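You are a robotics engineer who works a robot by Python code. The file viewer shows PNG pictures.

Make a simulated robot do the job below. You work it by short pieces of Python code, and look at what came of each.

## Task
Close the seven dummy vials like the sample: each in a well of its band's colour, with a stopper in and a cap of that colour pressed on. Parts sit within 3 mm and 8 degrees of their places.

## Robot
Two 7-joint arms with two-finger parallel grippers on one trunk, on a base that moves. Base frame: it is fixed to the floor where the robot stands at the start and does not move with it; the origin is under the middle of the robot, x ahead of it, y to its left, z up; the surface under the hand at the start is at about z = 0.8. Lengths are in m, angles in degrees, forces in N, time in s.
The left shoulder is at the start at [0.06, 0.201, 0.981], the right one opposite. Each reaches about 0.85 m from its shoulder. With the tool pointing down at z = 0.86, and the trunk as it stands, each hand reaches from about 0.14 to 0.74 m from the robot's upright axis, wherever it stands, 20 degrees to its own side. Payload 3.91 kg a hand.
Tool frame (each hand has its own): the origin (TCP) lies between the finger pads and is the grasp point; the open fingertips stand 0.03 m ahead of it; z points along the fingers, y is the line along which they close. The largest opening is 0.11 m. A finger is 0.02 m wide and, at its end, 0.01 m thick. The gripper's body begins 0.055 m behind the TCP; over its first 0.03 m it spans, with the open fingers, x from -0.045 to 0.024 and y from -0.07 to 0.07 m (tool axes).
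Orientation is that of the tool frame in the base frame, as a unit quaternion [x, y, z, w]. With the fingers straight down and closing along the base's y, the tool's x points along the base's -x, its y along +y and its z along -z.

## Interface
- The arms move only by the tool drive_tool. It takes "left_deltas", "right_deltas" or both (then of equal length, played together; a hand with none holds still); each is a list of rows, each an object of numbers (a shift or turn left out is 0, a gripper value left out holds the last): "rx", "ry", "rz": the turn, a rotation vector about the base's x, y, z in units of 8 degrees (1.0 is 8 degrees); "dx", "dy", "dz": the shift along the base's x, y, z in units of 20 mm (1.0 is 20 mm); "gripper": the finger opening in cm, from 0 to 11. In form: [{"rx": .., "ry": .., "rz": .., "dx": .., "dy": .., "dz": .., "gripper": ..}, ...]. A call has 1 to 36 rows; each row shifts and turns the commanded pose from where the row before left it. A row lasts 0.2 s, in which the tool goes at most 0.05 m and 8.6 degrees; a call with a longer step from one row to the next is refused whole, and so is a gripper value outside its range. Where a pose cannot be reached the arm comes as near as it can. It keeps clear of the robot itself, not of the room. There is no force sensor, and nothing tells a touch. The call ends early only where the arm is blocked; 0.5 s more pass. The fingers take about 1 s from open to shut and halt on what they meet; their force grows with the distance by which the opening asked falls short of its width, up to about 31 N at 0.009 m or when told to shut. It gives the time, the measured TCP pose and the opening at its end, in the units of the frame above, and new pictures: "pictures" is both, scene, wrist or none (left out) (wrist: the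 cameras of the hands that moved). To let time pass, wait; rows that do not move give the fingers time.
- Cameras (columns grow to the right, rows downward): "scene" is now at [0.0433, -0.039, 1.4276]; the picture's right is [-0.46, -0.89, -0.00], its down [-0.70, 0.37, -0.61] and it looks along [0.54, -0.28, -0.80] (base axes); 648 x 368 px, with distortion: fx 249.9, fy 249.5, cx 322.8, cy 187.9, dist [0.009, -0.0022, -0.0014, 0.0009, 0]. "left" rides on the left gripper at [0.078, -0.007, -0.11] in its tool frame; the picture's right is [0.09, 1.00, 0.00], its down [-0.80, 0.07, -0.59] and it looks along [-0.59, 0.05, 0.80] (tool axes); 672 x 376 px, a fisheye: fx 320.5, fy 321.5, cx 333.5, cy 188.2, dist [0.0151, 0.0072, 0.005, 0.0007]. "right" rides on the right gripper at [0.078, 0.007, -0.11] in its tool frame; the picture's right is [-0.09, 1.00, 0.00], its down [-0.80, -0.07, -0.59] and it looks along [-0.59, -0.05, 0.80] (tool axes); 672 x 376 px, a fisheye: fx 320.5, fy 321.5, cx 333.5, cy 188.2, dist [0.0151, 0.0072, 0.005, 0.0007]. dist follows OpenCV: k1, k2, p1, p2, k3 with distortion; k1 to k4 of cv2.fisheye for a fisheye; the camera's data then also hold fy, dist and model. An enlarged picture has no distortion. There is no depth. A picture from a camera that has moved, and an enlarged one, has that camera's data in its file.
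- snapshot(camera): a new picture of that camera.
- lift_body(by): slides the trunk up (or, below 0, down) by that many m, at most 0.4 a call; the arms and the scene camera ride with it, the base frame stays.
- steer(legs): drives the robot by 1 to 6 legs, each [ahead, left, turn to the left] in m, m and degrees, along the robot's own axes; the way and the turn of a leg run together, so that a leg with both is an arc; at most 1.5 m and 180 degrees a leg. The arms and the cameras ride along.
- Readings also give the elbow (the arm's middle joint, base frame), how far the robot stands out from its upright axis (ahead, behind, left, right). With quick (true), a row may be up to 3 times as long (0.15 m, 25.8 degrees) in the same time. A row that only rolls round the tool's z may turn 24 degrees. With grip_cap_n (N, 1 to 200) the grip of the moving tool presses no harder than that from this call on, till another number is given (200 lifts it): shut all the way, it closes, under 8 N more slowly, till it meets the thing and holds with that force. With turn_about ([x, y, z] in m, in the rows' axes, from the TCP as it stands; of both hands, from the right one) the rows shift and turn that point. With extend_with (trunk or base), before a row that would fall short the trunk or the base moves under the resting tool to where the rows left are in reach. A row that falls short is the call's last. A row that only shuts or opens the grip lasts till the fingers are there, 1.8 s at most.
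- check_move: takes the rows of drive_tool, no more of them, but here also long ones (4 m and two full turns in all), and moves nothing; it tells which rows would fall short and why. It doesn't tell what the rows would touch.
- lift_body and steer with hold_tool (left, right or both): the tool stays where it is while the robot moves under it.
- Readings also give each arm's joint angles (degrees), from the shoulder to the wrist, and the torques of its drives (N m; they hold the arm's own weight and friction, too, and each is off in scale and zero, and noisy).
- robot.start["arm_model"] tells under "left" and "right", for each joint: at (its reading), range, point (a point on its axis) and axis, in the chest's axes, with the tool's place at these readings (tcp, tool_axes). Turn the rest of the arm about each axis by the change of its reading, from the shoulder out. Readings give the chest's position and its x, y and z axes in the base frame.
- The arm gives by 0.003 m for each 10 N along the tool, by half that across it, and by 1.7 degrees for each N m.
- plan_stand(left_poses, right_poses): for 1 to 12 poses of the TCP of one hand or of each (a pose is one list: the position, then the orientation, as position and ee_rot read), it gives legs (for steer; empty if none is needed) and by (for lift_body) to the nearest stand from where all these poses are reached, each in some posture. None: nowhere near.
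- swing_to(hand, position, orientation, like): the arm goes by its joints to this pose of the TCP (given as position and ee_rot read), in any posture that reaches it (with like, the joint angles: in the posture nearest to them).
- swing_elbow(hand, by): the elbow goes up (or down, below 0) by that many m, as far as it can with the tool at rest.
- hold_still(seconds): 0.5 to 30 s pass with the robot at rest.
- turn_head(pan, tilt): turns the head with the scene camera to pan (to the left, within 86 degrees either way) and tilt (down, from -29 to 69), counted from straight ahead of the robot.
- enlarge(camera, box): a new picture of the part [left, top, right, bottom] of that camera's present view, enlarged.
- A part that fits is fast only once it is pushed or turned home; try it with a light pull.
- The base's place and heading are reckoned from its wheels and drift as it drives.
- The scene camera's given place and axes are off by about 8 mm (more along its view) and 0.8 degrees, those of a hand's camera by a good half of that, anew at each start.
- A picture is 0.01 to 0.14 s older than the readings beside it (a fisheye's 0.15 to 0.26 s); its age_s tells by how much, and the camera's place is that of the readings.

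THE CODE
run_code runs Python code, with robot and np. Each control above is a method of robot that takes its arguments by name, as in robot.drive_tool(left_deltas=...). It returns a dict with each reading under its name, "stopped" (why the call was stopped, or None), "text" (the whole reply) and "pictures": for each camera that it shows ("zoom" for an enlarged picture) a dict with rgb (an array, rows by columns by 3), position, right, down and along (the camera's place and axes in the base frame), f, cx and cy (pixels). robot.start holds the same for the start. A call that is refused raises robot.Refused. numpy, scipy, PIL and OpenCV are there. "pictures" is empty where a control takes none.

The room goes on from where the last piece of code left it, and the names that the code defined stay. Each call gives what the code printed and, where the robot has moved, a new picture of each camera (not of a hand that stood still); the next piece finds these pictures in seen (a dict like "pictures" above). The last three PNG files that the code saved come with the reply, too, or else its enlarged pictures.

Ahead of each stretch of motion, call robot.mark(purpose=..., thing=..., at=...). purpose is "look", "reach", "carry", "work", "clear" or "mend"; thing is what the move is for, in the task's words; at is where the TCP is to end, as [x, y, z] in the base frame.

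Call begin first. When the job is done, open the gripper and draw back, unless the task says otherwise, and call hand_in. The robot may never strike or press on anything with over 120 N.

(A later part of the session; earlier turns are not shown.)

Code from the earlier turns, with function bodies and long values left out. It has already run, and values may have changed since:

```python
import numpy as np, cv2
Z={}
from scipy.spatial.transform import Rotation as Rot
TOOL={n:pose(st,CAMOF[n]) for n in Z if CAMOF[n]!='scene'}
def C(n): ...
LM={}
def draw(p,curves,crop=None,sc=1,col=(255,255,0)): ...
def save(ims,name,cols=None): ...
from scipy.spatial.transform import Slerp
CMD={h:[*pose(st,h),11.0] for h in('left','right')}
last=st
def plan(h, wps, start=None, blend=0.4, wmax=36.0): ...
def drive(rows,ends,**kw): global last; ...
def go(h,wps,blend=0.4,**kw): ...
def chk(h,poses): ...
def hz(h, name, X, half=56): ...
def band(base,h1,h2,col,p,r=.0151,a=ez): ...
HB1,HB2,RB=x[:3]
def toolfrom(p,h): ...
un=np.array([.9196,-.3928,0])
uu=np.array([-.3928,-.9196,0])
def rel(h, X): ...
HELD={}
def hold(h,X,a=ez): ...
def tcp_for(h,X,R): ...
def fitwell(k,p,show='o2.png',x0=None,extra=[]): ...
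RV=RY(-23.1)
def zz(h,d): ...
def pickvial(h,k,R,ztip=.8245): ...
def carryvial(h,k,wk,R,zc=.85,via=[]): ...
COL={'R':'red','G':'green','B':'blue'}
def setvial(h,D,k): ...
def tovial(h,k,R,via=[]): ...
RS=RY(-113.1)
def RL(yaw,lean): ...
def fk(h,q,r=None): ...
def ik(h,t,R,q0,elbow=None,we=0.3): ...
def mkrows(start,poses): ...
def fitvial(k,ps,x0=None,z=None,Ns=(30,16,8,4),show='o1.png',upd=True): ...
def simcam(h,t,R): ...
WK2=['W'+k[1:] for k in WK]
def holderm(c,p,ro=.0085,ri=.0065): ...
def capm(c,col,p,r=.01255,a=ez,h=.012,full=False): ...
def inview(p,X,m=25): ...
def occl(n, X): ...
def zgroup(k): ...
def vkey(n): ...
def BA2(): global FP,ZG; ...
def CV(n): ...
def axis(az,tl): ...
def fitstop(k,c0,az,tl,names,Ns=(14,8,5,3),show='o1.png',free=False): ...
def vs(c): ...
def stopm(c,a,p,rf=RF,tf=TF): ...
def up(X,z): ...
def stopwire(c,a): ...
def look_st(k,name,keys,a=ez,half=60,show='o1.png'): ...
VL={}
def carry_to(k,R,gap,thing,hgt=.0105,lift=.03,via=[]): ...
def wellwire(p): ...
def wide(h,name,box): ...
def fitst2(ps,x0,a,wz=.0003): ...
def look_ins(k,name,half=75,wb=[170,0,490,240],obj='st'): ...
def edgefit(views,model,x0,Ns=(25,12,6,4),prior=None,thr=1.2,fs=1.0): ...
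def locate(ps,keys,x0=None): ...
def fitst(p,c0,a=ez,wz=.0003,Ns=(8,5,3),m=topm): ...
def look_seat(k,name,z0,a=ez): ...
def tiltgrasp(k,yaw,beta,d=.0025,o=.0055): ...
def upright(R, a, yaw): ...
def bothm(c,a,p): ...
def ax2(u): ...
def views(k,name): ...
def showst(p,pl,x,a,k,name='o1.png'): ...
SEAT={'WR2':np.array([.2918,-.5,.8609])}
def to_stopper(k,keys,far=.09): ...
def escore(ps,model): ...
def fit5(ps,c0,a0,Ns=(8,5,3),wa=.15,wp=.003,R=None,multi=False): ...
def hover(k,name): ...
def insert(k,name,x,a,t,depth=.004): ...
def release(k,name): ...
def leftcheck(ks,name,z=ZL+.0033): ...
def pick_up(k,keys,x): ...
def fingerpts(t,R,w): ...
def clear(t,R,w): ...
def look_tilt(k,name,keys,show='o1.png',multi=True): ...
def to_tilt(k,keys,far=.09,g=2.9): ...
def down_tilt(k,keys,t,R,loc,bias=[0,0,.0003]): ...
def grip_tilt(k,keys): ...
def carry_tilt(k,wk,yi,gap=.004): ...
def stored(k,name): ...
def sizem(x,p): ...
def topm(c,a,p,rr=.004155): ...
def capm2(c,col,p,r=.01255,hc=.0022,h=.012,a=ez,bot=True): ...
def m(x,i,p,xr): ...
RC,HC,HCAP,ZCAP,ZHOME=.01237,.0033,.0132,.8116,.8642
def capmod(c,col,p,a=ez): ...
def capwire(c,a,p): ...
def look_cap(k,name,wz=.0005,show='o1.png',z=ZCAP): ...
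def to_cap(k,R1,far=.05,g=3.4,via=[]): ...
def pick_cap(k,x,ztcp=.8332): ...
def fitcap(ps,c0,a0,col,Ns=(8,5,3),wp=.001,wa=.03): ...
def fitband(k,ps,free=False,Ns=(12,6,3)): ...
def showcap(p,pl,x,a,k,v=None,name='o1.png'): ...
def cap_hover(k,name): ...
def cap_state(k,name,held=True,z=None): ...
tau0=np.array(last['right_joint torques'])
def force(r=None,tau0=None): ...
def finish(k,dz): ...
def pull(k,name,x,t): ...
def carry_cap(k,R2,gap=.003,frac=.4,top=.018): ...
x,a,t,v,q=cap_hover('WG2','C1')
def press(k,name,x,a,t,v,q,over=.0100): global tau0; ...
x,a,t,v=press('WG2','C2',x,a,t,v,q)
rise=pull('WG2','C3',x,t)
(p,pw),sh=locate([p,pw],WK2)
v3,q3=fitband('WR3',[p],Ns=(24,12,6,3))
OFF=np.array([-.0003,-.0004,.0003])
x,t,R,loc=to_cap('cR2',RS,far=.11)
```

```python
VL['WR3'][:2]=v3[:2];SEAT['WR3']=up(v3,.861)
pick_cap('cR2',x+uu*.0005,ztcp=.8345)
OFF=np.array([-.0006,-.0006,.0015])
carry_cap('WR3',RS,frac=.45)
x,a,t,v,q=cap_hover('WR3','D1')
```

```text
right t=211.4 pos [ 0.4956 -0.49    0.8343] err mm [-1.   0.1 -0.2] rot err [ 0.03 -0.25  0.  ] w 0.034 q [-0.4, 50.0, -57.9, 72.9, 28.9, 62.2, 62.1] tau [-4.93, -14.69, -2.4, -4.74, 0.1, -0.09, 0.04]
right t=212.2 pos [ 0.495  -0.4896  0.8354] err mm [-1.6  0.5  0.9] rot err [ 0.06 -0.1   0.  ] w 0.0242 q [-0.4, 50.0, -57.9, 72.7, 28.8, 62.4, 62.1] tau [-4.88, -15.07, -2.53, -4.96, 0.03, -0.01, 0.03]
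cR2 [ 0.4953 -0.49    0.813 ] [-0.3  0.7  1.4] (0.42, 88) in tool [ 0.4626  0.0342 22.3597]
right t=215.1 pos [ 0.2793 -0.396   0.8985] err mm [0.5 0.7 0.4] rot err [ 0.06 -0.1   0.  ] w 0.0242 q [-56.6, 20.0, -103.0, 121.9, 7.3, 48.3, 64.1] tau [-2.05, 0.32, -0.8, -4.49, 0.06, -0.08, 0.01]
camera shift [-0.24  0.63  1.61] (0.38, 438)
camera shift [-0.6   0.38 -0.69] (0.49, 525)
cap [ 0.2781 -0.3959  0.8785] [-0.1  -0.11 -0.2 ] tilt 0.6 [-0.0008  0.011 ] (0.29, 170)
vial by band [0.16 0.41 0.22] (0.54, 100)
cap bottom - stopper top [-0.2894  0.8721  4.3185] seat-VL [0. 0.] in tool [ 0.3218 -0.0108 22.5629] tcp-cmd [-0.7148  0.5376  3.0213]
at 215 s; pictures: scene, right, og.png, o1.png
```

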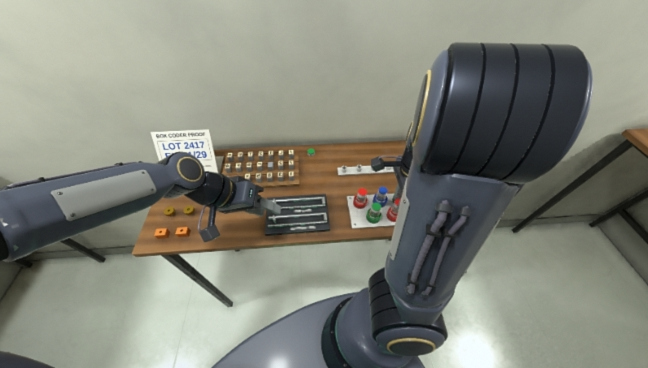

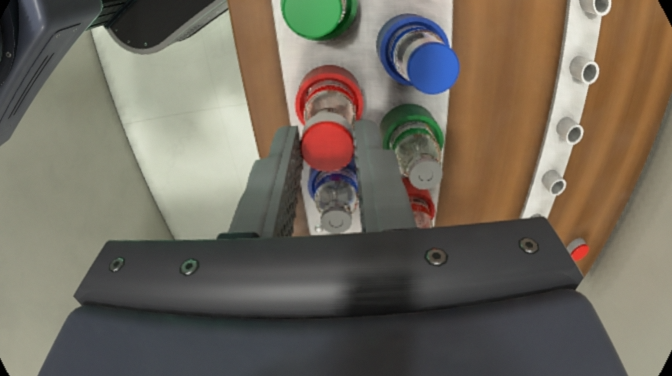

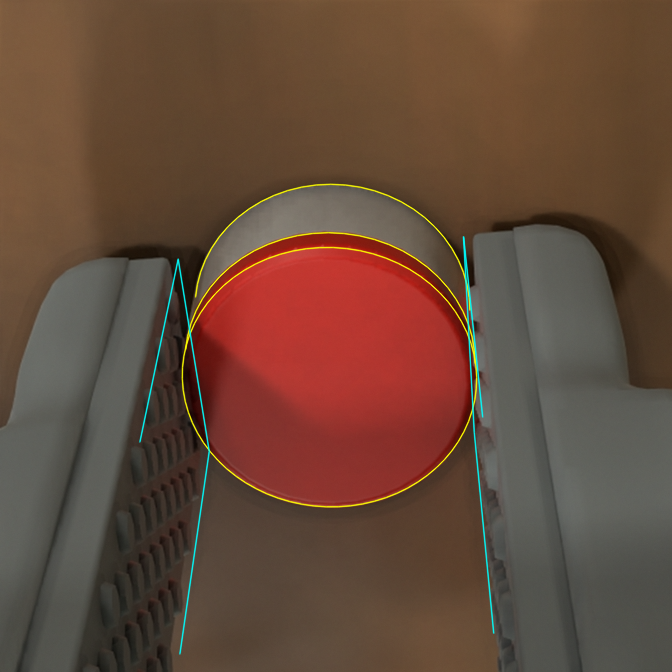

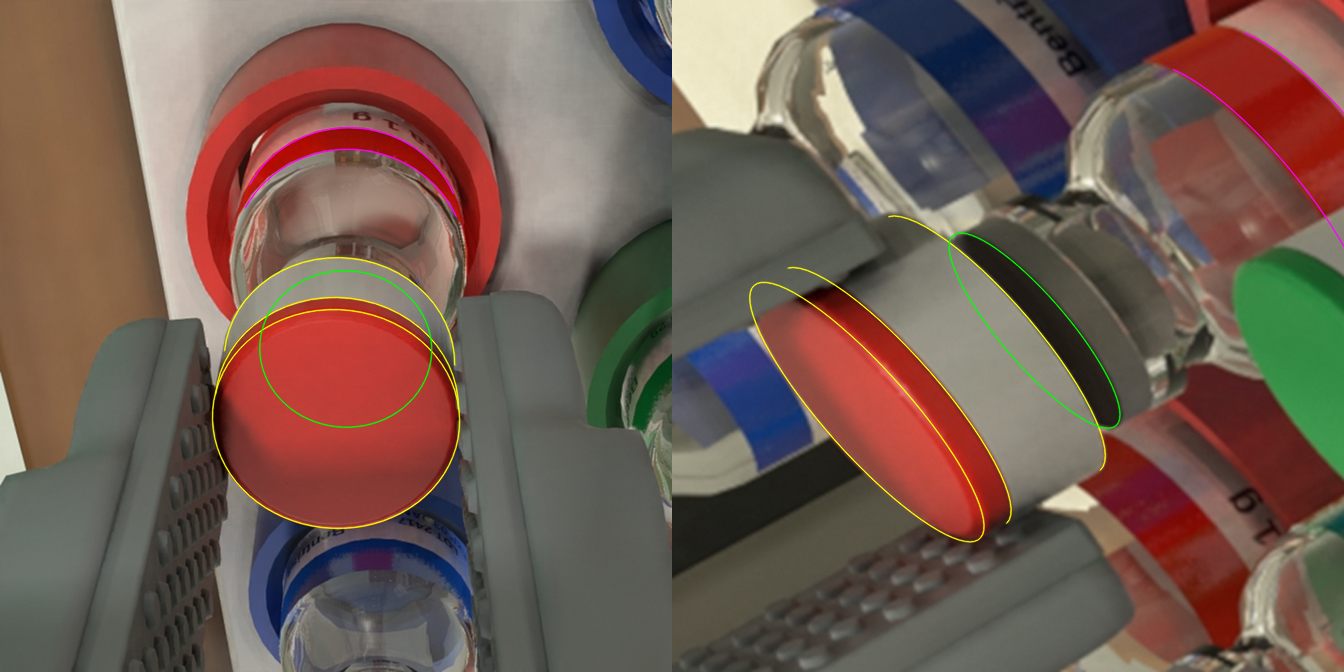

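```python
x,a,t,v=press('WR3','D2',x,a,t,v,q)
rise=pull('WR3','D3',x,t)
```

```text
right t=217.3 pos [ 0.2795 -0.3958  0.8834] err mm [0.3 0.9 6.6] rot err [-0.03 -0.16  0.1 ] w 0.0243 q [-49.6, 19.3, -96.0, 122.8, 7.0, 45.0, 64.4] tau [-0.13, -0.49, 0.36, -0.23, 0.24, -0.5, 0.07]
force by hand [  3.3  -1.6 -27. ]
camera shift [-0.11  0.8   1.  ] (0.45, 441)
camera shift [-1.36  1.01 -2.38] (0.61, 536)
cap [ 0.2787 -0.397   0.8644] [ 0.1  -0.48  0.16] tilt 0.6 [0.0094 0.0056] (0.38, 168)
vial by band [ 0.1  -0.15  0.37] (0.45, 101)
cap top above home mm 0.16 rel. to vial -0.21 off axis [ 0.   -0.33] in tool [ 0.21  0.06 19.77] tcp-cmd [-0.56 -0.38  7.37]
right t=218.6 pos [ 0.2778 -0.3961  0.8893] err mm [-1.4  0.6  2.2] rot err [ 0.13 -0.19  0.  ] w 0.0242 q [-52.5, 19.4, -99.0, 122.7, 7.1, 46.0, 64.2] tau [-1.22, 0.76, -0.4, -4.94, -0.02, 0.0, 0.08]
camera shift [-1.35  0.87 -0.08] (0.47, 438)
camera shift [-0.91  0.37  0.5 ] (0.5, 517)
cap [ 0.2776 -0.3967  0.8683] [0.03 0.05 0.6 ] tilt 0.5 [0.0072 0.0064] (0.37, 171)
vial by band [-1.14 -0.19  3.95] (0.5, 99)
cap top above home mm 4.06 rel. to vial 0.11 off axis [ 0.12 -0.06] in tool [ 0.21  0.02 19.17] tcp-cmd [-1.69 -0.22  0.3 ]
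FAST 0.004062466222314209
at 219 s; pictures: scene, right, o1.png
```

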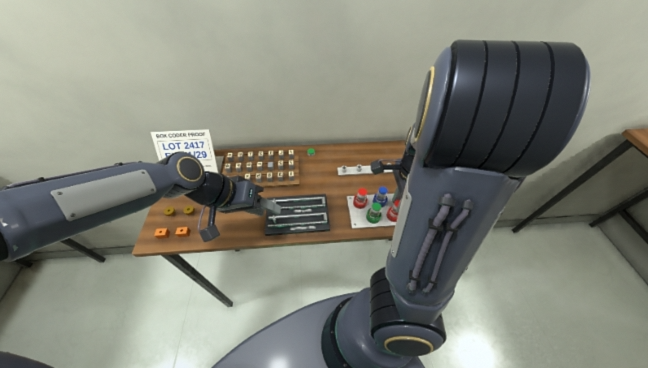

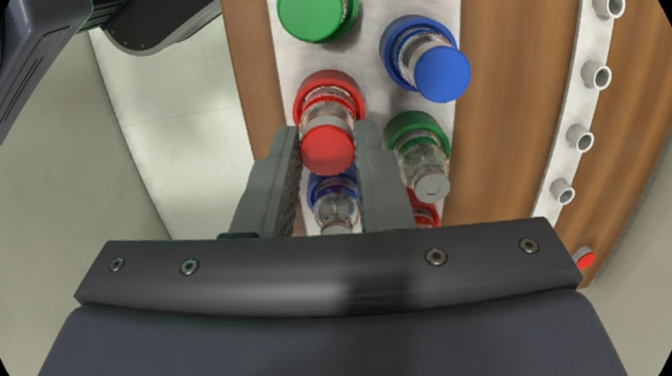

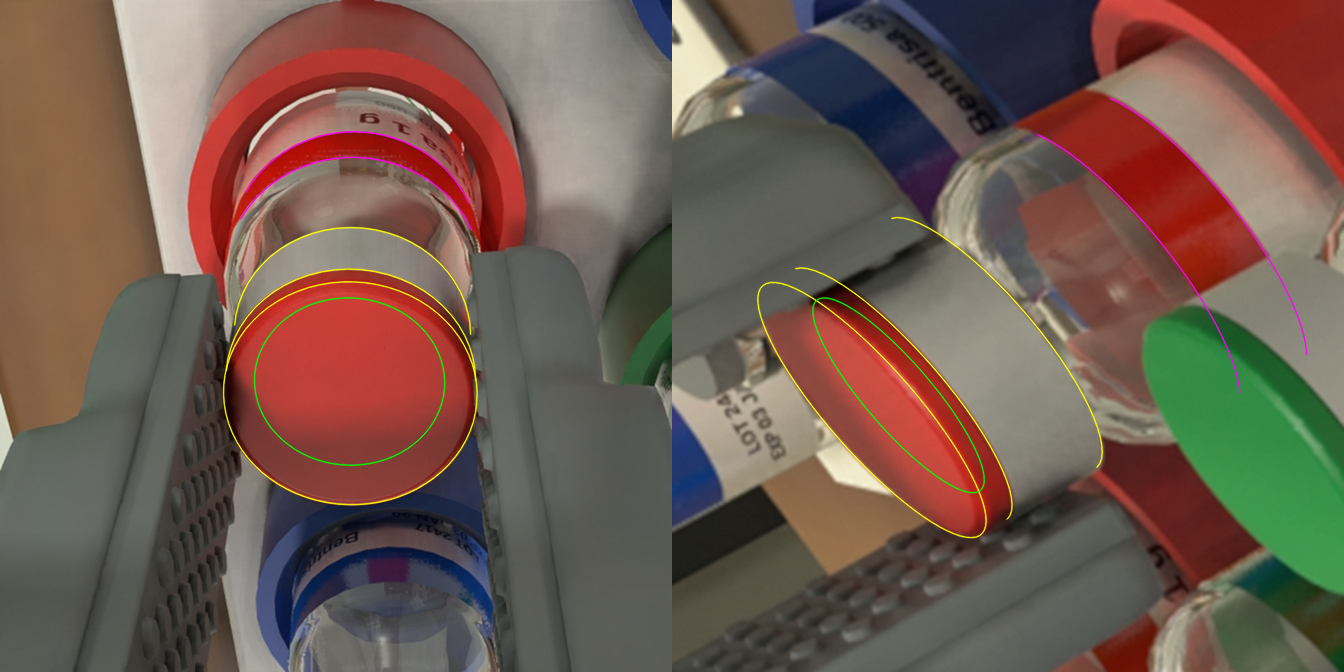

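```python
finish('WR3',rise+.0005)
OFF=np.array([-.0005,-.0004,.0003])
x,t,R,loc=to_cap('cB2',RS,far=.15)
```

```text
right t=220.1 pos [ 0.2788 -0.3975  0.8846] err mm [-0.4 -0.8  2. ] rot err [0.1  0.06 0.  ] w 0.0344 q [-50.3, 19.3, -96.8, 122.9, 7.1, 45.1, 64.3] tau [-1.76, -0.04, -0.4, -4.16, 0.04, -0.05, 0.02]
right t=222.8 pos [ 0.3296 -0.5989  0.8567] err mm [-0.6  0.   1.4] rot err [0.1  0.06 0.  ] w 0.0344 q [14.6, 35.1, -58.9, 83.4, 24.3, 59.1, 40.4] tau [-2.48, -12.24, -2.02, -5.03, 0.13, -0.1, -0.01]
cB2 [ 0.3309 -0.5974  0.811 ] [ 1.1  1.9 -0.6] (0.29, 90) in tool [ 1.8123  0.6279 45.5156]
at 223 s; pictures: scene, right, o1.png
```

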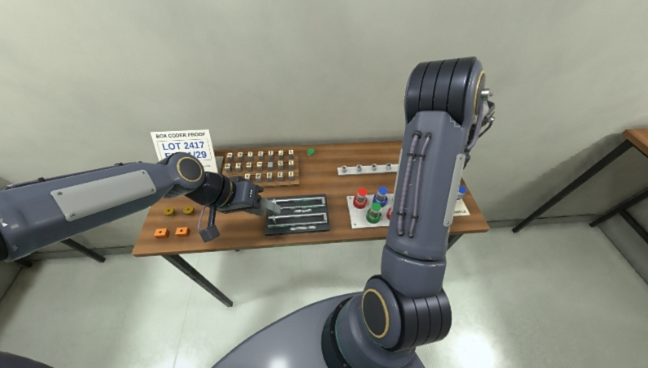

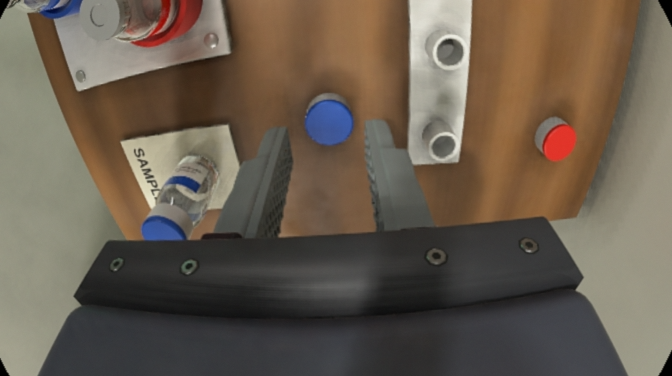

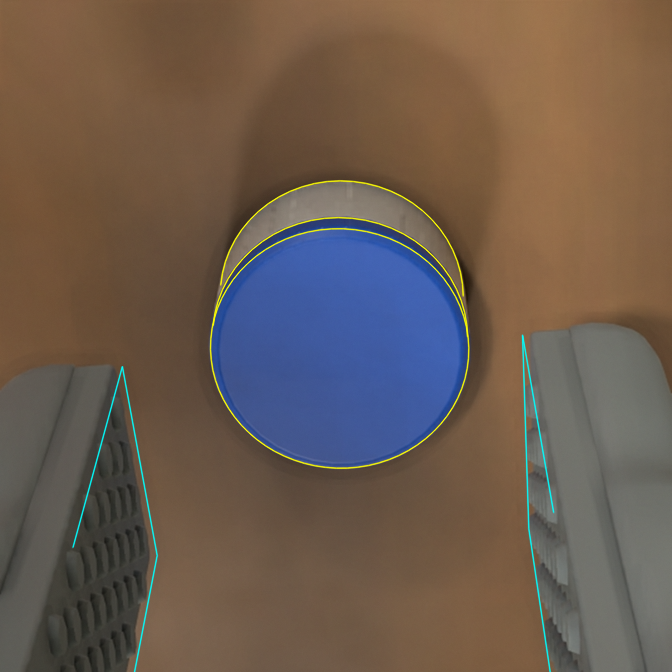

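```python
pick_cap('cB2',x+uu*.0008,ztcp=.8343)
OFF=np.array([-.0006,-.0002,.0015])
carry_cap('WB2',RS,frac=.22)
x,a,t,v,q=cap_hover('WB2','E1')
```

```text
right t=224.7 pos [ 0.3292 -0.5971  0.8345] err mm [-1.9  1.1  0.2] rot err [0.1  0.06 0.  ] w 0.0344 q [16.2, 36.9, -57.2, 84.6, 25.7, 56.2, 39.4] tau [-3.57, -13.56, -2.48, -4.51, -0.02, -0.09, 0.02]
right t=225.5 pos [ 0.3291 -0.5975  0.8345] err mm [-2.   0.7  0.2] rot err [0.1  0.06 0.  ] w 0.0241 q [16.3, 37.0, -57.2, 84.4, 25.7, 56.4, 39.4] tau [-3.15, -13.01, -2.23, -4.7, 0.03, -0.01, 0.04]
cB2 [ 0.3286 -0.5991  0.8133] [-1.2  0.2  1.7] (0.33, 90) in tool [-0.0339  0.0138 22.0591]
right t=228.2 pos [ 0.2533 -0.4498  0.9003] err mm [-1.3  1.4  2.5] rot err [-0.03 -0.16  0.  ] w 0.0241 q [-50.4, 11.4, -103.2, 117.7, -1.6, 48.9, 62.4] tau [-1.37, 2.68, 0.01, -4.77, 0.08, -0.07, 0.03]
camera shift [0.17 0.14 2.77] (0.32, 355)
camera shift [-0.7   0.45  0.31] (0.44, 460)
cap [ 0.2534 -0.4507  0.8797] [0.05 0.02 0.12] tilt 0.7 [0.0053 0.0101] (0.37, 169)
vial by band [0.07 0.17 0.19] (0.68, 96)
cap bottom - stopper top [-0.6163  0.5634  5.4839] seat-VL [-0.2422  0.0687] in tool [ 0.0029  0.0473 21.9436] tcp-cmd [-1.1746  0.4825  3.8676]
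at 228 s; pictures: scene, right, og.png, o1.png
```

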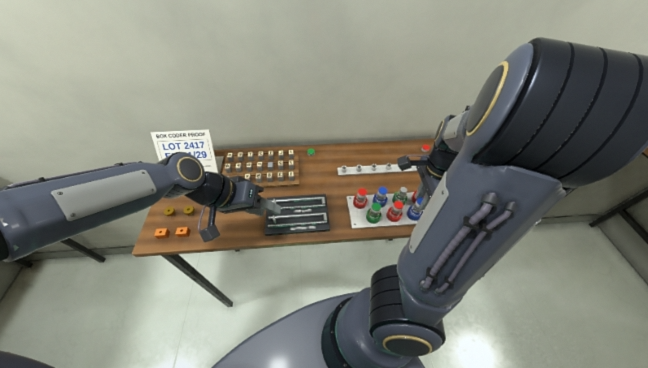

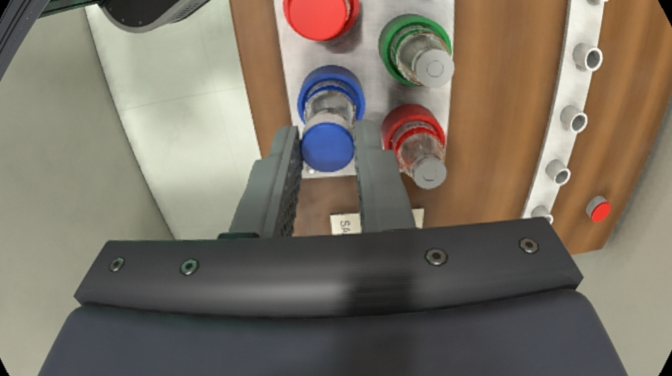

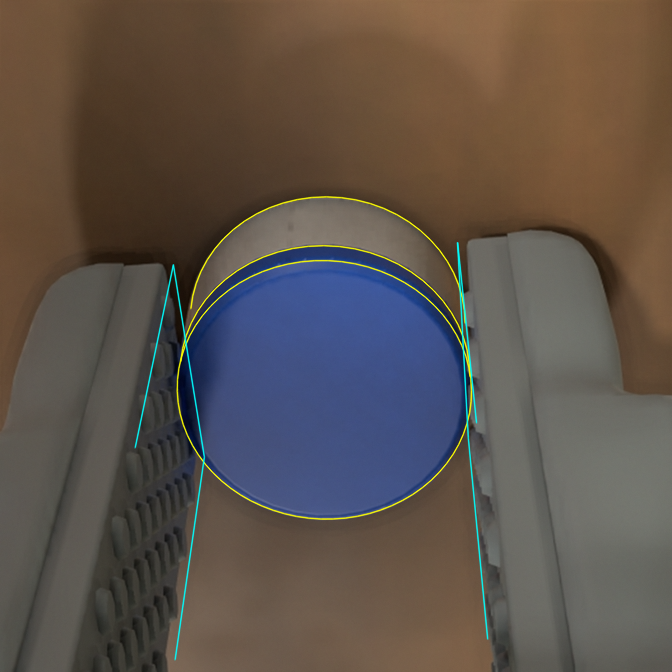

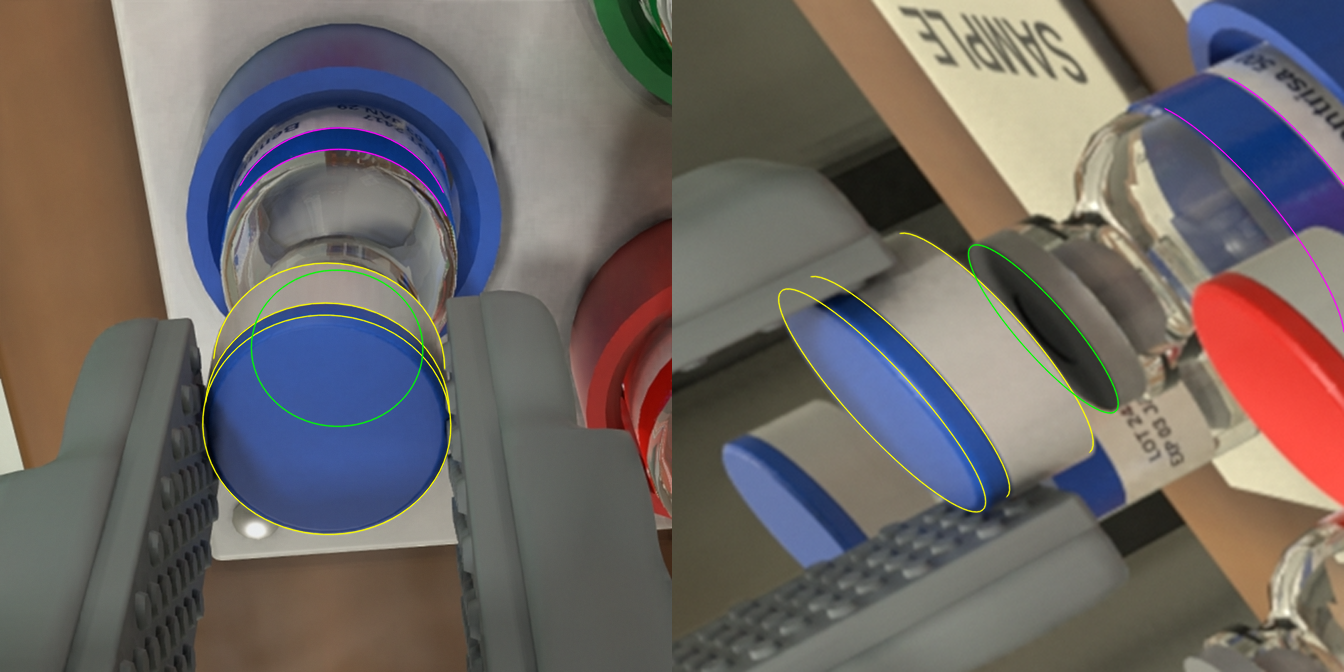

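```python
x,a,t,v=press('WB2','E2',x,a,t,v,q); rise=pull('WB2','E3',x,t); print(rise)
```

```text
right t=230.3 pos [ 0.2549 -0.4518  0.8832] err mm [-0.1 -0.6  7.1] rot err [-0.1  -0.06  0.1 ] w 0.0242 q [-37.4, 9.9, -89.6, 118.3, -3.7, 45.9, 64.3] tau [-0.41, 0.48, -0.03, -0.59, 0.16, -0.52, 0.11]
force by hand [  2.4  -1.2 -23.2]
camera shift [ 0.5   0.82 -0.1 ] (0.25, 321)
camera shift [-0.57  0.31 -1.36] (0.46, 466)
cap [ 0.2543 -0.4521  0.8643] [ 0.29 -0.78  0.07] tilt 0.8 [ 0.0139 -0.0009] (0.42, 161)
vial by band [ 0.28 -0.32  0.45] (0.38, 95)
cap top above home mm 0.07 rel. to vial -0.38 off axis [ 0.01 -0.47] in tool [-0.41  0.04 20.11] tcp-cmd [-0.47 -0.42  8.23]
right t=231.6 pos [ 0.2546 -0.4505  0.8896] err mm [-0.4  0.7  2.2] rot err [-0.03 -0.16  0.1 ] w 0.0242 q [-43.7, 9.6, -95.6, 118.2, -3.9, 46.9, 64.6] tau [-1.04, 2.23, 0.33, -4.93, 0.1, 0.04, 0.01]
camera shift [-0.4  -0.44 -2.13] (0.29, 329)
camera shift [-0.14  0.8   0.27] (0.39, 456)
cap [ 0.2538 -0.4516  0.8679] [ 0.02 -0.01  0.31] tilt 0.4 [ 0.0074 -0.0012] (0.5, 168)
vial by band [-0.31 -0.06  3.78] (0.47, 102)
cap top above home mm 3.74 rel. to vial -0.04 off axis [ 0.07 -0.31] in tool [-0.51  0.03 19.8 ] tcp-cmd [-0.99  0.04  0.36]
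FAST 0.0037422014555401617
0.0037422014555401617
at 232 s; pictures: scene, right, o1.png
```

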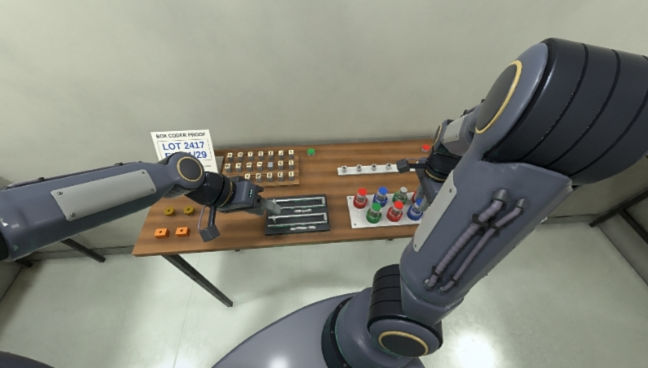

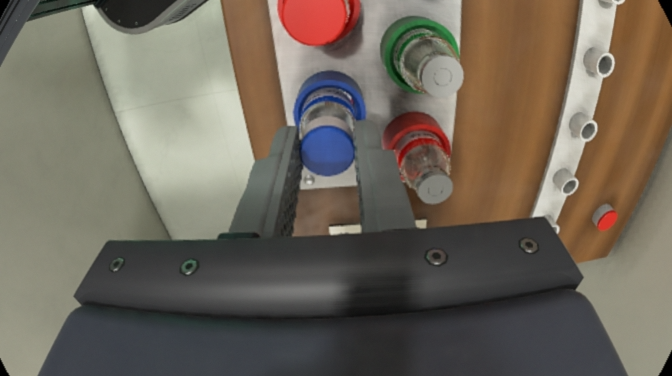

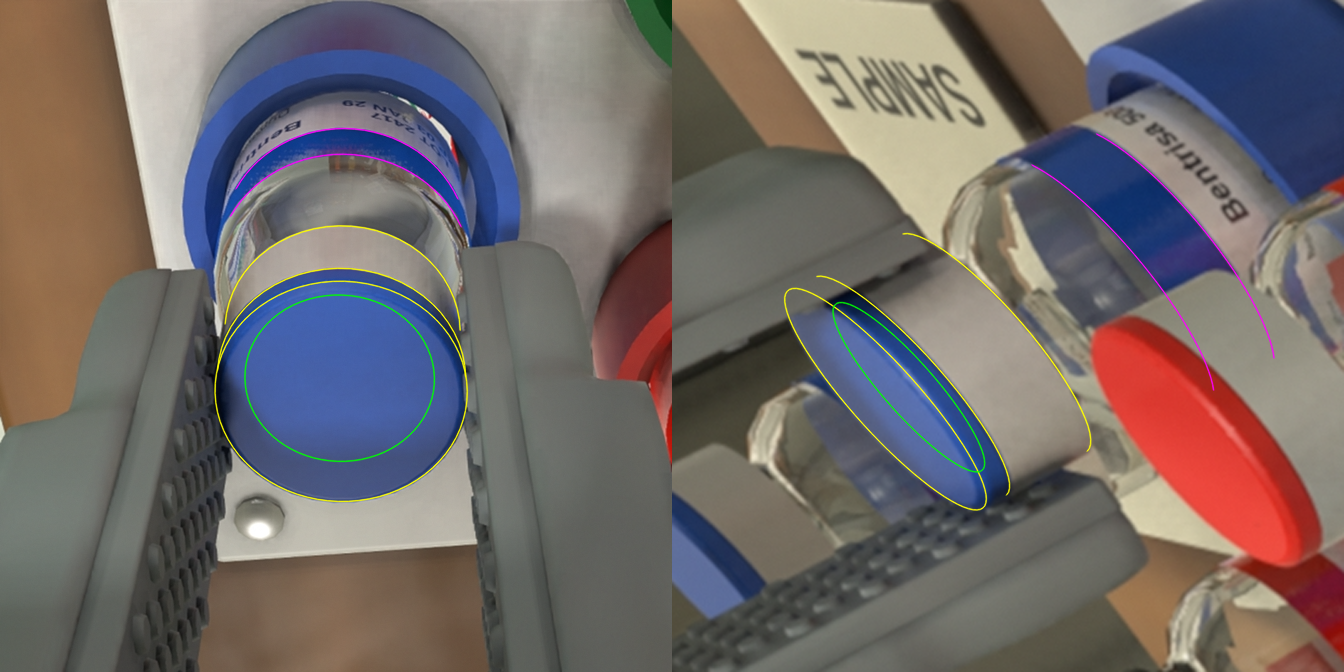

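```python
finish('WB2',rise+.0006)
print(CMD, LM, VL)
```

```text
right t=233.1 pos [ 0.2535 -0.4511  0.8845] err mm [-1.5  0.1  1.5] rot err [-0.13 -0.22  0.  ] w 0.0338 q [-40.2, 9.5, -92.2, 118.7, -4.1, 45.8, 64.8] tau [-0.73, 1.45, 0.39, -4.43, 0.06, -0.02, 0.02]
{'left': [array([ 0.3917, -0.0629,  0.9296]), array([[-0.828 ,  0.5579, -0.0571],
       [ 0.4855,  0.6622, -0.5707],
       [-0.2806, -0.5003, -0.8192]]), 4.4], 'right': [array([ 0.255 , -0.4512,  0.883 ]), array([[ 0.3923,  0.9198,  0.    ],
       [ 0.9198, -0.3923,  0.    ],
       [ 0.    ,  0.    , -1.    ]]), 3.4]} {'H1': array([ 0.4962, -0.3584,  0.8184]), 'H2': array([ 0.4767, -0.4045,  0.8183]), 'H4': array([ 0.4377, -0.4967,  0.8183]), 'H5': array([ 0.4182, -0.5427,  0.8183]), 'H6': array([ 0.3986, -0.5888,  0.8183]), 'H7': array([ 0.3791, -0.6349,  0.8183]), 'S3': array([ 0.4572, -0.4505,  0.822 ]), 'S4': array([ 0.449 , -0.4803,  0.8136]), 'S5': array([ 0.426 , -0.5215,  0.8136]), 'S7': array([ 0.3896, -0.6156,  0.8136]), 'bl1': array([0.4999, 0.1506, 0.8193]), 'bl2': array([0.5215, 0.2013, 0.8192]), 'cB1': array([ 0.4322, -0.3902,  0.8111]), 'cB2': array([ 0.3297, -0.5993,  0.8111]), 'cG1': array([ 0.5394, -0.3732,  0.8111]), 'cG2': array([ 0.6236, -0.2985,  0.8111]), 'cR1': array([ 0.5074, -0.3275,  0.8116]), 'cR2': array([ 0.4956, -0.4906,  0.8111]), 'cR3': array([ 0.4532, -0.6719,  0.8111]), 'ch1': array([ 0.4355, -0.2573,  0.8097]), 'ch2': array([ 0.5034, -0.0929,  0.8097]), 'nut1': array([0.5645, 0.1231, 0.8162]), 'nut2': array([0.5858, 0.1741, 0.8162]), 'pin1': array([ 0.4112, -0.0838,  0.8443]), 'pin2': array([ 0.4629, -0.1055,  0.8443]), 'pl_a': array([ 0.4005, -0.3125,  0.8028]), 'pl_b': array([ 0.3001, -0.2709,  0.8027]), 'pl_c': array([ 0.2034, -0.5001,  0.8028]), 'pl_d': array([ 0.3037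, -0.5425,  0.8028]), 'sc_a': array([ 0.3897, -0.3176,  0.8051]), 'sc_b': array([ 0.305 , -0.2817,  0.8051]), 'sc_c': array([ 0.2143, -0.4955,  0.805 ]), 'sc_d': array([ 0.2992, -0.5315,  0.8051]), 'st1': array([ 0.489 , -0.3344,  0.8028]), 'st2': array([ 0.3571, -0.6467,  0.8028]), 'st3': array([ 0.5186, -0.3464,  0.8029]), 'vB1': array([ 0.5715, -0.4742,  0.8527]), 'vB2': array([ 0.4546, -0.6124,  0.8527]), 'vG1': array([ 0.5196, -0.0523,  0.8527]), 'vG2': array([ 0.4723, -0.5422,  0.8527]), 'vR1': array([0.4639, 0.0749, 0.8527]), 'vR2': array([0.5912, 0.0602, 0.8527]), 'vR3': array([ 0.5188, -0.2555,  0.8527]), 'wB1': array([ 0.3373, -0.3881,  0.8274]), 'wB2': array([ 0.2547, -0.4502,  0.8274]), 'wG1': array([ 0.3138, -0.443 ,  0.8274]), 'wG2': array([ 0.3017, -0.3404,  0.8274]), 'wR1': array([ 0.3603, -0.3336,  0.8274]), 'wR2': array([ 0.2906, -0.4984,  0.8274]), 'wR3': array([ 0.2781, -0.3949,  0.8274]), 'WR1': array([ 0.3608, -0.3337,  0.8249]), 'WB1': array([ 0.3373, -0.3889,  0.8249]), 'WG1': array([ 0.3139, -0.4442,  0.8249]), 'WR2': array([ 0.2905, -0.4994,  0.8249]), 'WG2': array([ 0.3011, -0.341 ,  0.8249]), 'WR3': array([ 0.2777, -0.3961,  0.825 ]), 'WB2': array([ 0.2543, -0.4516,  0.8249]), 'H3': array([ 0.4572, -0.4506,  0.8183])} {'WB1': array([ 0.3375, -0.3884,  0.8577]), 'WG1': array([ 0.3139, -0.4439,  0.8577]), 'WB2': array([ 0.254 , -0.4513,  0.8577]), 'WR2': array([ 0.2914, -0.4993,  0.8577]), 'WR3': array([ 0.2786, -0.3965,  0.8577]), 'WG2': array([ 0.3005, -0.3401,  0.8577]), 'WR1': array([ 0.3601, -0.3338,  0.8577])}
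at 233 s; pictures: scene, right
```

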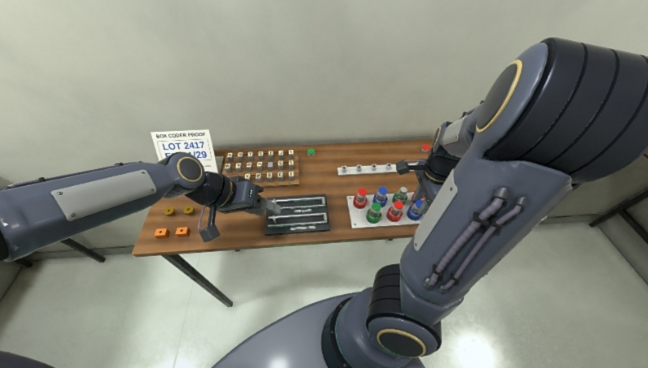

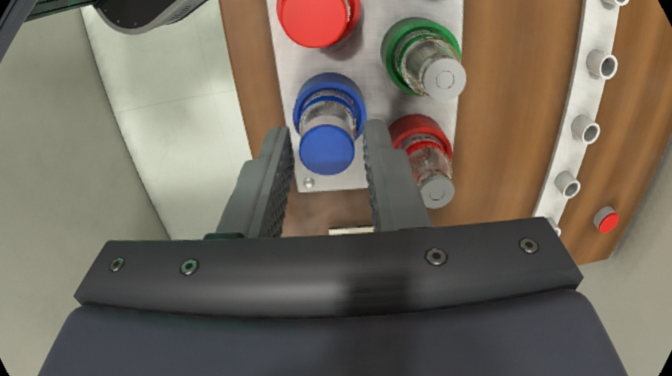

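```python
OFF=np.array([-.0005,-.0004,.0003])
c0=CMD['right'][0].copy(); e=up(LM['cR3'],ZCAP+.044)-OFF
dd=e-c0;dd[2]=0;L=np.linalg.norm(dd);dd/=L
sl=Slerp([0,1],Rot.from_matrix([RS,RV]))
pv=up(c0+dd*.24,.897)
print(L,pv@np.r_[un[:2],0],e@np.r_[un[:2],0],RV)
r=chk('right',[(up(c0,.911),RS),(up(c0+dd*.1,.915),sl(.1/L*1.1).as_matrix()),(pv,RV),(e+[0,0,.024],RV),(e,RV),(up(e,.8343),RV)])
```

```text
0.29673645598187315 0.6295237763652112 0.6810220262307306 [[-0.9198  0.3923  0.    ]
 [ 0.3923  0.9198  0.    ]
 [ 0.      0.     -1.    ]]
every row is in reach
at 233 s; pictures: scene
```

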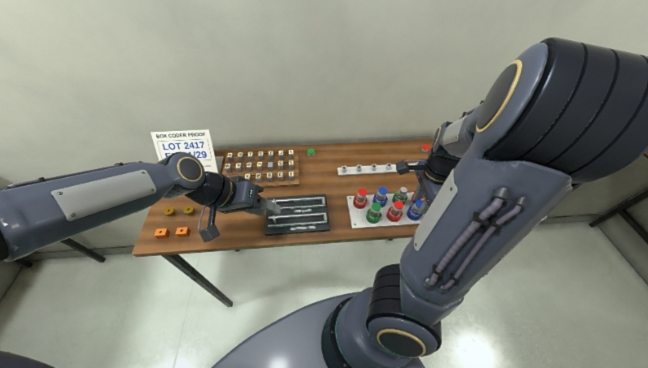

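```python
x,t,R,loc=to_cap('cR3',RV,far=.10,via=[(pv,RV,3.4,.17)])
```

```text
right t=237.5 pos [ 0.4529 -0.6723  0.8569] err mm [-0.8 -0.8  1.6] rot err [ 0.22 -0.05 -0.08] w 0.0338 q [35.4, 52.1, -35.4, 37.3, 16.4, 79.0, -32.4] tau [-4.23, -19.43, -0.98, -5.94, 0.04, -0.1, 0.09]
cR3 [ 0.4532 -0.6715  0.81  ] [-0.1  0.4 -1.6] (0.34, 90) in tool [-0.2229  0.3677 45.0453]
at 237 s; pictures: scene, right, o1.png
```

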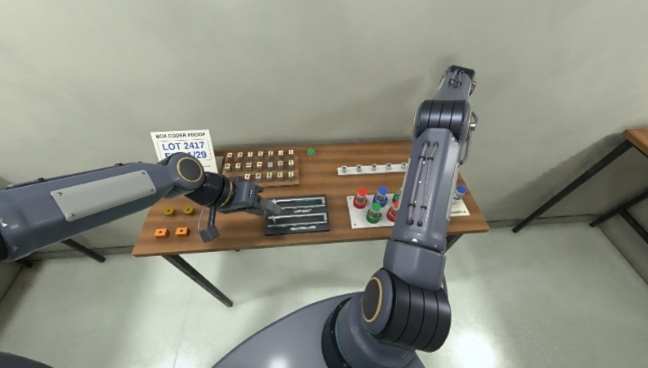

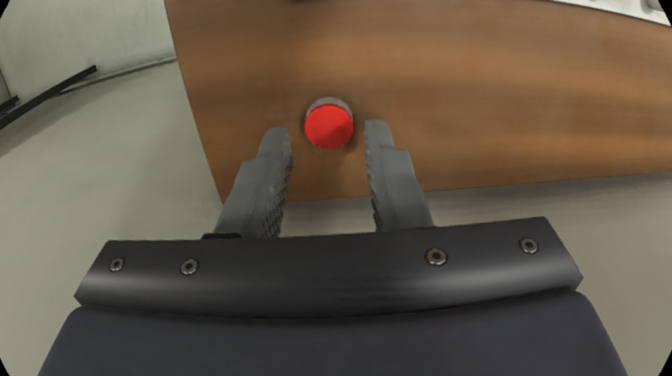

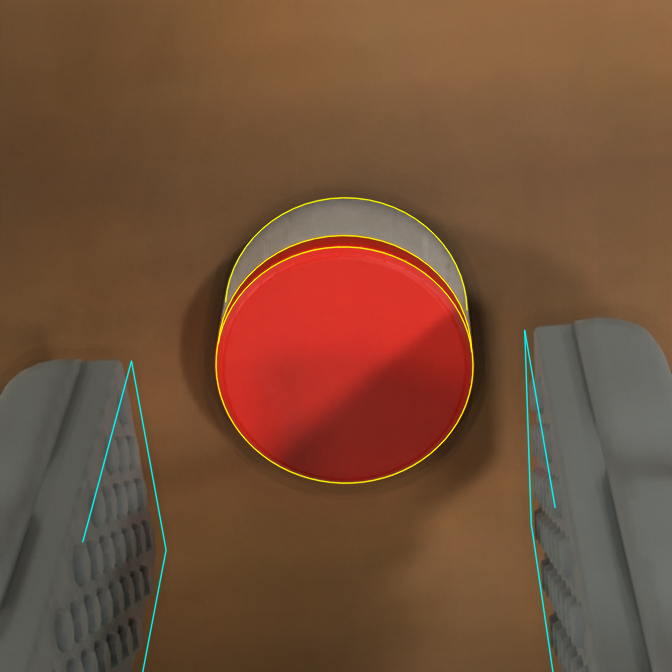

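```python
for k in ['cB1','cR1','cG1','cR2','cB2','cR3']:
    for s in ['_h','_g']:
        n=k+s
        if n in Z:
            p=C(n);t_,R_=toolfrom(Z[n],'right') if False else (None,None)
            c=up(LM[k],ZCAP)
            xx,qq=edgefit([p],lambda x,i,p,xr:capmod(x,k[1],p)[:2],c,(26,12,6),prior=lambda x:(x[2:]-ZCAP)/.0005*3,thr=2)
            xx,qq=edgefit([p],lambda x,i,p,xr:capmod(x,k[1],p),xx,(5,3),prior=lambda x:(x[2:]-ZCAP)/.0005,thr=1)
            print(n,xx,qq,'tcp read',TOOL[n][0],'cam z',p['position'][2], 'cam-cap',p['position'][2]-xx[2])
```

```text
cB1_h [ 0.4321 -0.3892  0.8101] (0.28, 90) tcp read [ 0.431  -0.3892  0.8567] cam z 0.9597217909692771 cam-cap 0.14966837901126007
cB1_g [ 0.4309 -0.3904  0.8127] (0.37, 89) tcp read [ 0.431  -0.3904  0.8335] cam z 0.9372230551452667 cam-cap 0.12454336611812089
cR1_h [ 0.5068 -0.3257  0.8107] (0.35, 90) tcp read [ 0.5071 -0.3265  0.8571] cam z 0.960222430791302 cam-cap 0.14956046152352764
cR1_g [ 0.5071 -0.3261  0.8126] (0.47, 90) tcp read [ 0.507  -0.3238  0.8357] cam z 0.9386289844533137 cam-cap 0.12607026206168825
cG1_h [ 0.5394 -0.3715  0.8124] (0.29, 90) tcp read [ 0.5379 -0.3729  0.8558] cam z 0.9595172620842328 cam-cap 0.14710777918394757
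cG1_g [ 0.5394 -0.3733  0.8127] (0.36, 85) tcp read [ 0.5405 -0.3713  0.8348] cam z 0.9379497904681466 cam-cap 0.12523804448762
cR2_h [ 0.4946 -0.4905  0.8131] (0.37, 90) tcp read [ 0.4943 -0.4893  0.8563] cam z 0.9599274256082854 cam-cap 0.14680226113475459
cR2_g [ 0.4953 -0.49    0.813 ] (0.42, 88) tcp read [ 0.495  -0.4896  0.8354] cam z 0.9391213489601485 cam-cap 0.1261528296500849
cB2_h [ 0.3309 -0.5974  0.811 ] (0.29, 90) tcp read [ 0.3296 -0.5989  0.8567] cam z 0.9604129698069885 cam-cap 0.1493922226028246
cB2_g [ 0.3286 -0.5991  0.8133] (0.33, 90) tcp read [ 0.3291 -0.5975  0.8345] cam z 0.9391162468741513 cam-cap 0.12582636108153045
cR3_h [ 0.4532 -0.6715  0.81  ] (0.34, 90) tcp read [ 0.4529 -0.6723  0.8569] cam z 0.9588323782961662 cam-cap 0.1488678449309394
at 237 s; pictures: none, as the robot has not moved
```

```python
pick_cap('cR3',x-RV[:,0]*.0006,ztcp=.8343); print(HELD['right'])
```

```text
right t=238.7 pos [ 0.4554 -0.6707  0.8345] err mm [0.7 0.7 0.2] rot err [ 0.22 -0.05 -0.08] w 0.0338 q [35.9, 53.8, -34.9, 38.1, 16.6, 76.6, -32.5] tau [-4.45, -19.89, -1.0, -5.69, 0.04, -0.09, 0.06]
right t=239.5 pos [ 0.4533 -0.6715  0.8353] err mm [-1.4 -0.1  1. ] rot err [ 0.34 -0.07 -0.08] w 0.0242 q [35.9, 53.7, -34.9, 38.2, 16.6, 76.7, -32.5] tau [-3.89, -19.1, -1.03, -5.94, 0.0, 0.02, 0.02]
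cR3 [ 0.4533 -0.6717  0.8131] [0.  0.2 1.5] (0.37, 90) in tool [ 0.8189  0.0838 22.0314]
(array([0.0008, 0.0001, 0.022 ]), array([ 0.    ,  0.0024, -1.    ]))
at 240 s; pictures: scene, right, og.png
```

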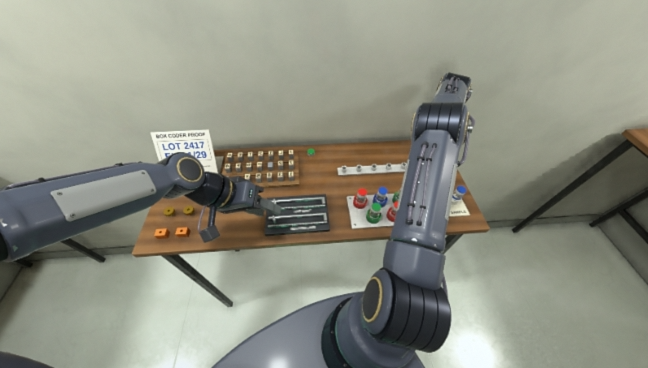

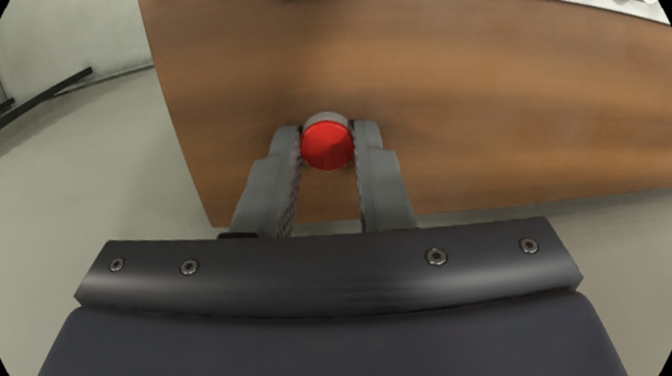

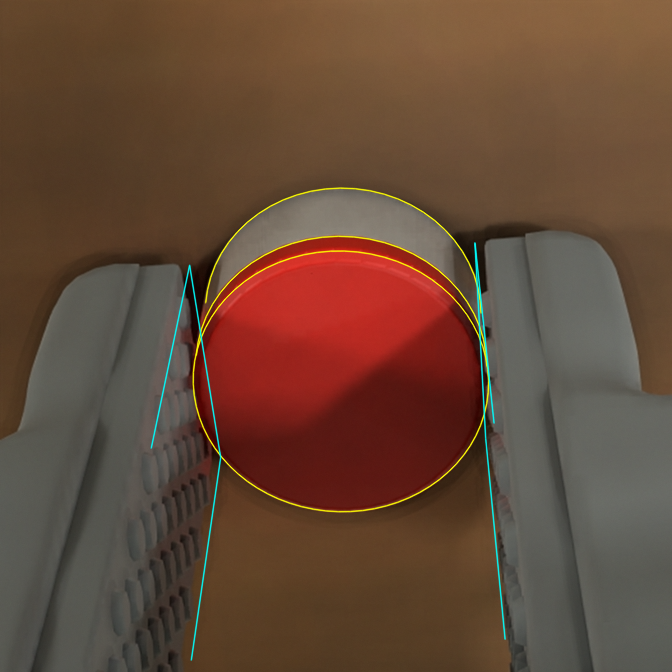

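```python
OFF=np.array([-.0006,-.0002,.0015]); carry_cap('WR2',RS,frac=.45)
x,a,t,v,q=cap_hover('WR2','F1')
```

```text
right t=243.5 pos [ 0.2912 -0.4983  0.8997] err mm [-0.4  1.5  2. ] rot err [-0.13 -0.22 -0.16] w 0.0242 q [-15.9, 17.6, -74.0, 105.5, 7.0, 52.5, 54.9] tau [-1.5, -3.93, -0.38, -4.79, 0.09, -0.12, -0.01]
camera shift [1.03 0.93 2.07] (0.27, 335)
camera shift [0.07 0.68 0.24] (0.41, 451)
cap [ 0.2915 -0.4981  0.8782] [0.04 0.21 0.32] tilt 0.5 [0.0021 0.0079] (0.34, 167)
vial by band [-0.11 -0.37  0.23] (0.62, 107)
cap bottom - stopper top [0.1033 1.0252 3.9535] seat-VL [ 0.4274 -0.7344] in tool [ 1.0279  0.0429 21.7067] tcp-cmd [-0.5294  0.7893  2.1308]
at 243 s; pictures: scene, right, o1.png
```

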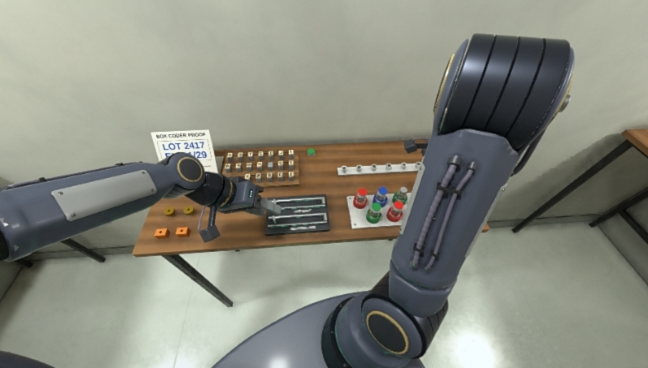

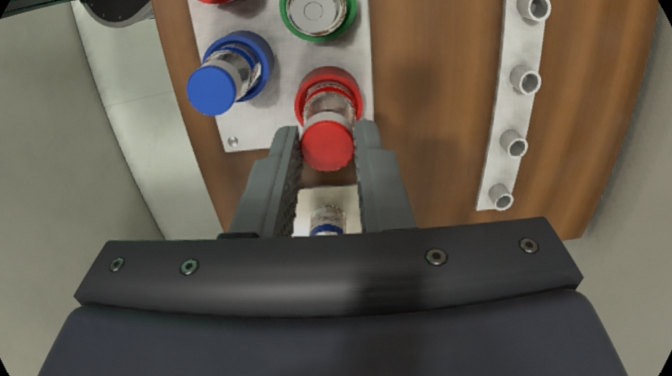

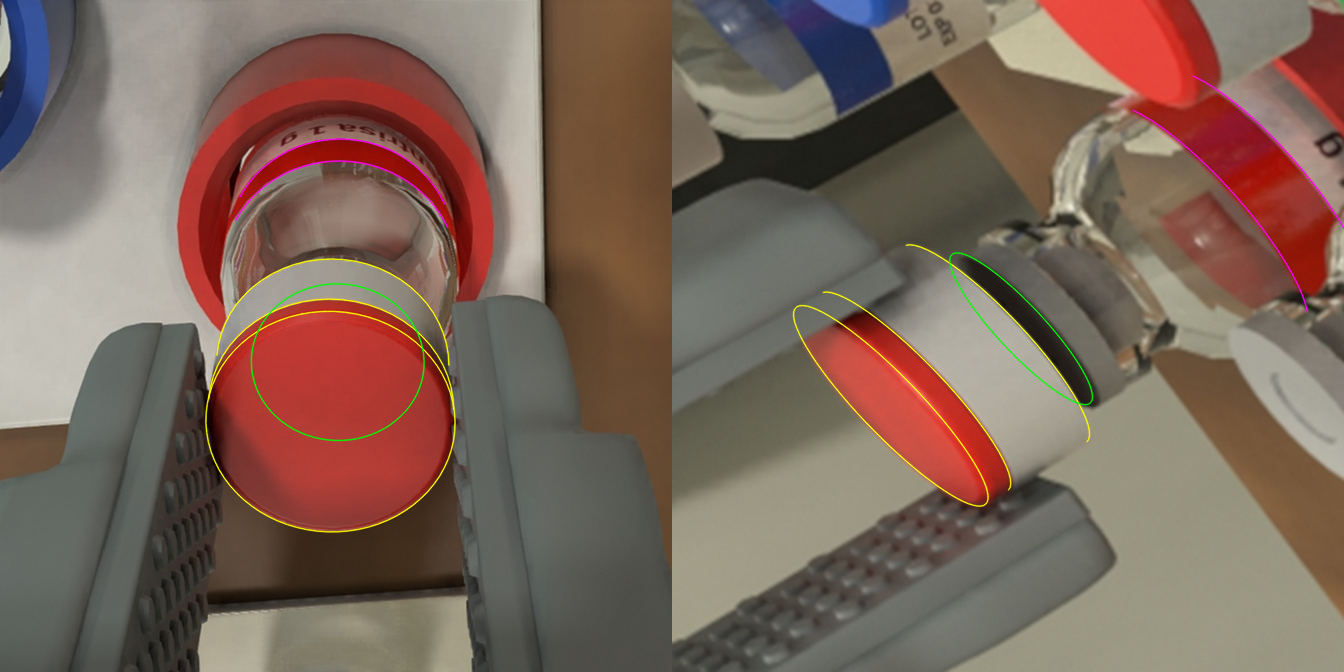

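```python
x,a,t,v=press('WR2','F2',x,a,t,v,q); rise=pull('WR2','F3',x,t); print(rise)
```

```text
right t=245.5 pos [ 0.2908 -0.4998  0.8835] err mm [-0.6  0.8  7.6] rot err [-0.38 -0.25 -0.16] w 0.0244 q [-11.5, 19.7, -70.9, 106.2, 9.7, 49.9, 52.6] tau [-1.1, -1.69, 0.38, 0.07, 0.29, -0.26, 0.09]
force by hand [ -0.2   2.3 -15.5]
camera shift [ 0.24 -0.2   1.24] (0.27, 304)
camera shift [ 0.05  0.76 -0.21] (0.45, 458)
cap [ 0.2914 -0.5002  0.8644] [ 0.16 -0.54  0.24] tilt 0.5 [0.0071 0.0058] (0.4, 171)
vial by band [ 0.08 -0.27  0.33] (0.31, 106)
cap top above home mm 0.24 rel. to vial -0.09 off axis [ 0.07 -0.27] in tool [ 0.63  0.05 20.69] tcp-cmd [-0.25  0.05  9.23]
right t=246.7 pos [ 0.2912 -0.4996  0.8886] err mm [-0.2  1.   0.5] rot err [-0.1  -0.06  0.  ] w 0.0242 q [-12.9, 18.8, -71.9, 106.0, 8.6, 50.9, 53.2] tau [-2.19, -5.32, -0.69, -4.83, 0.0, 0.03, 0.05]
camera shift [ 0.72  1.66 -0.61] (0.24, 318)
camera shift [-0.02  0.65 -1.66] (0.44, 455)
cap [ 0.2908 -0.4999  0.8673] [-0.07  0.16  1.09] tilt 0.6 [0.0061 0.0081] (0.38, 167)
vial by band [-0.57 -0.28  2.99] (0.36, 107)
cap top above home mm 3.09 rel. to vial 0.1 off axis [0.13 0.01] in tool [ 0.61  0.01 19.6 ] tcp-cmd [-0.78  0.25 -1.24]
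FAST 0.0030896958622609327
0.0030896958622609327
at 247 s; pictures: scene, right, o1.png
```

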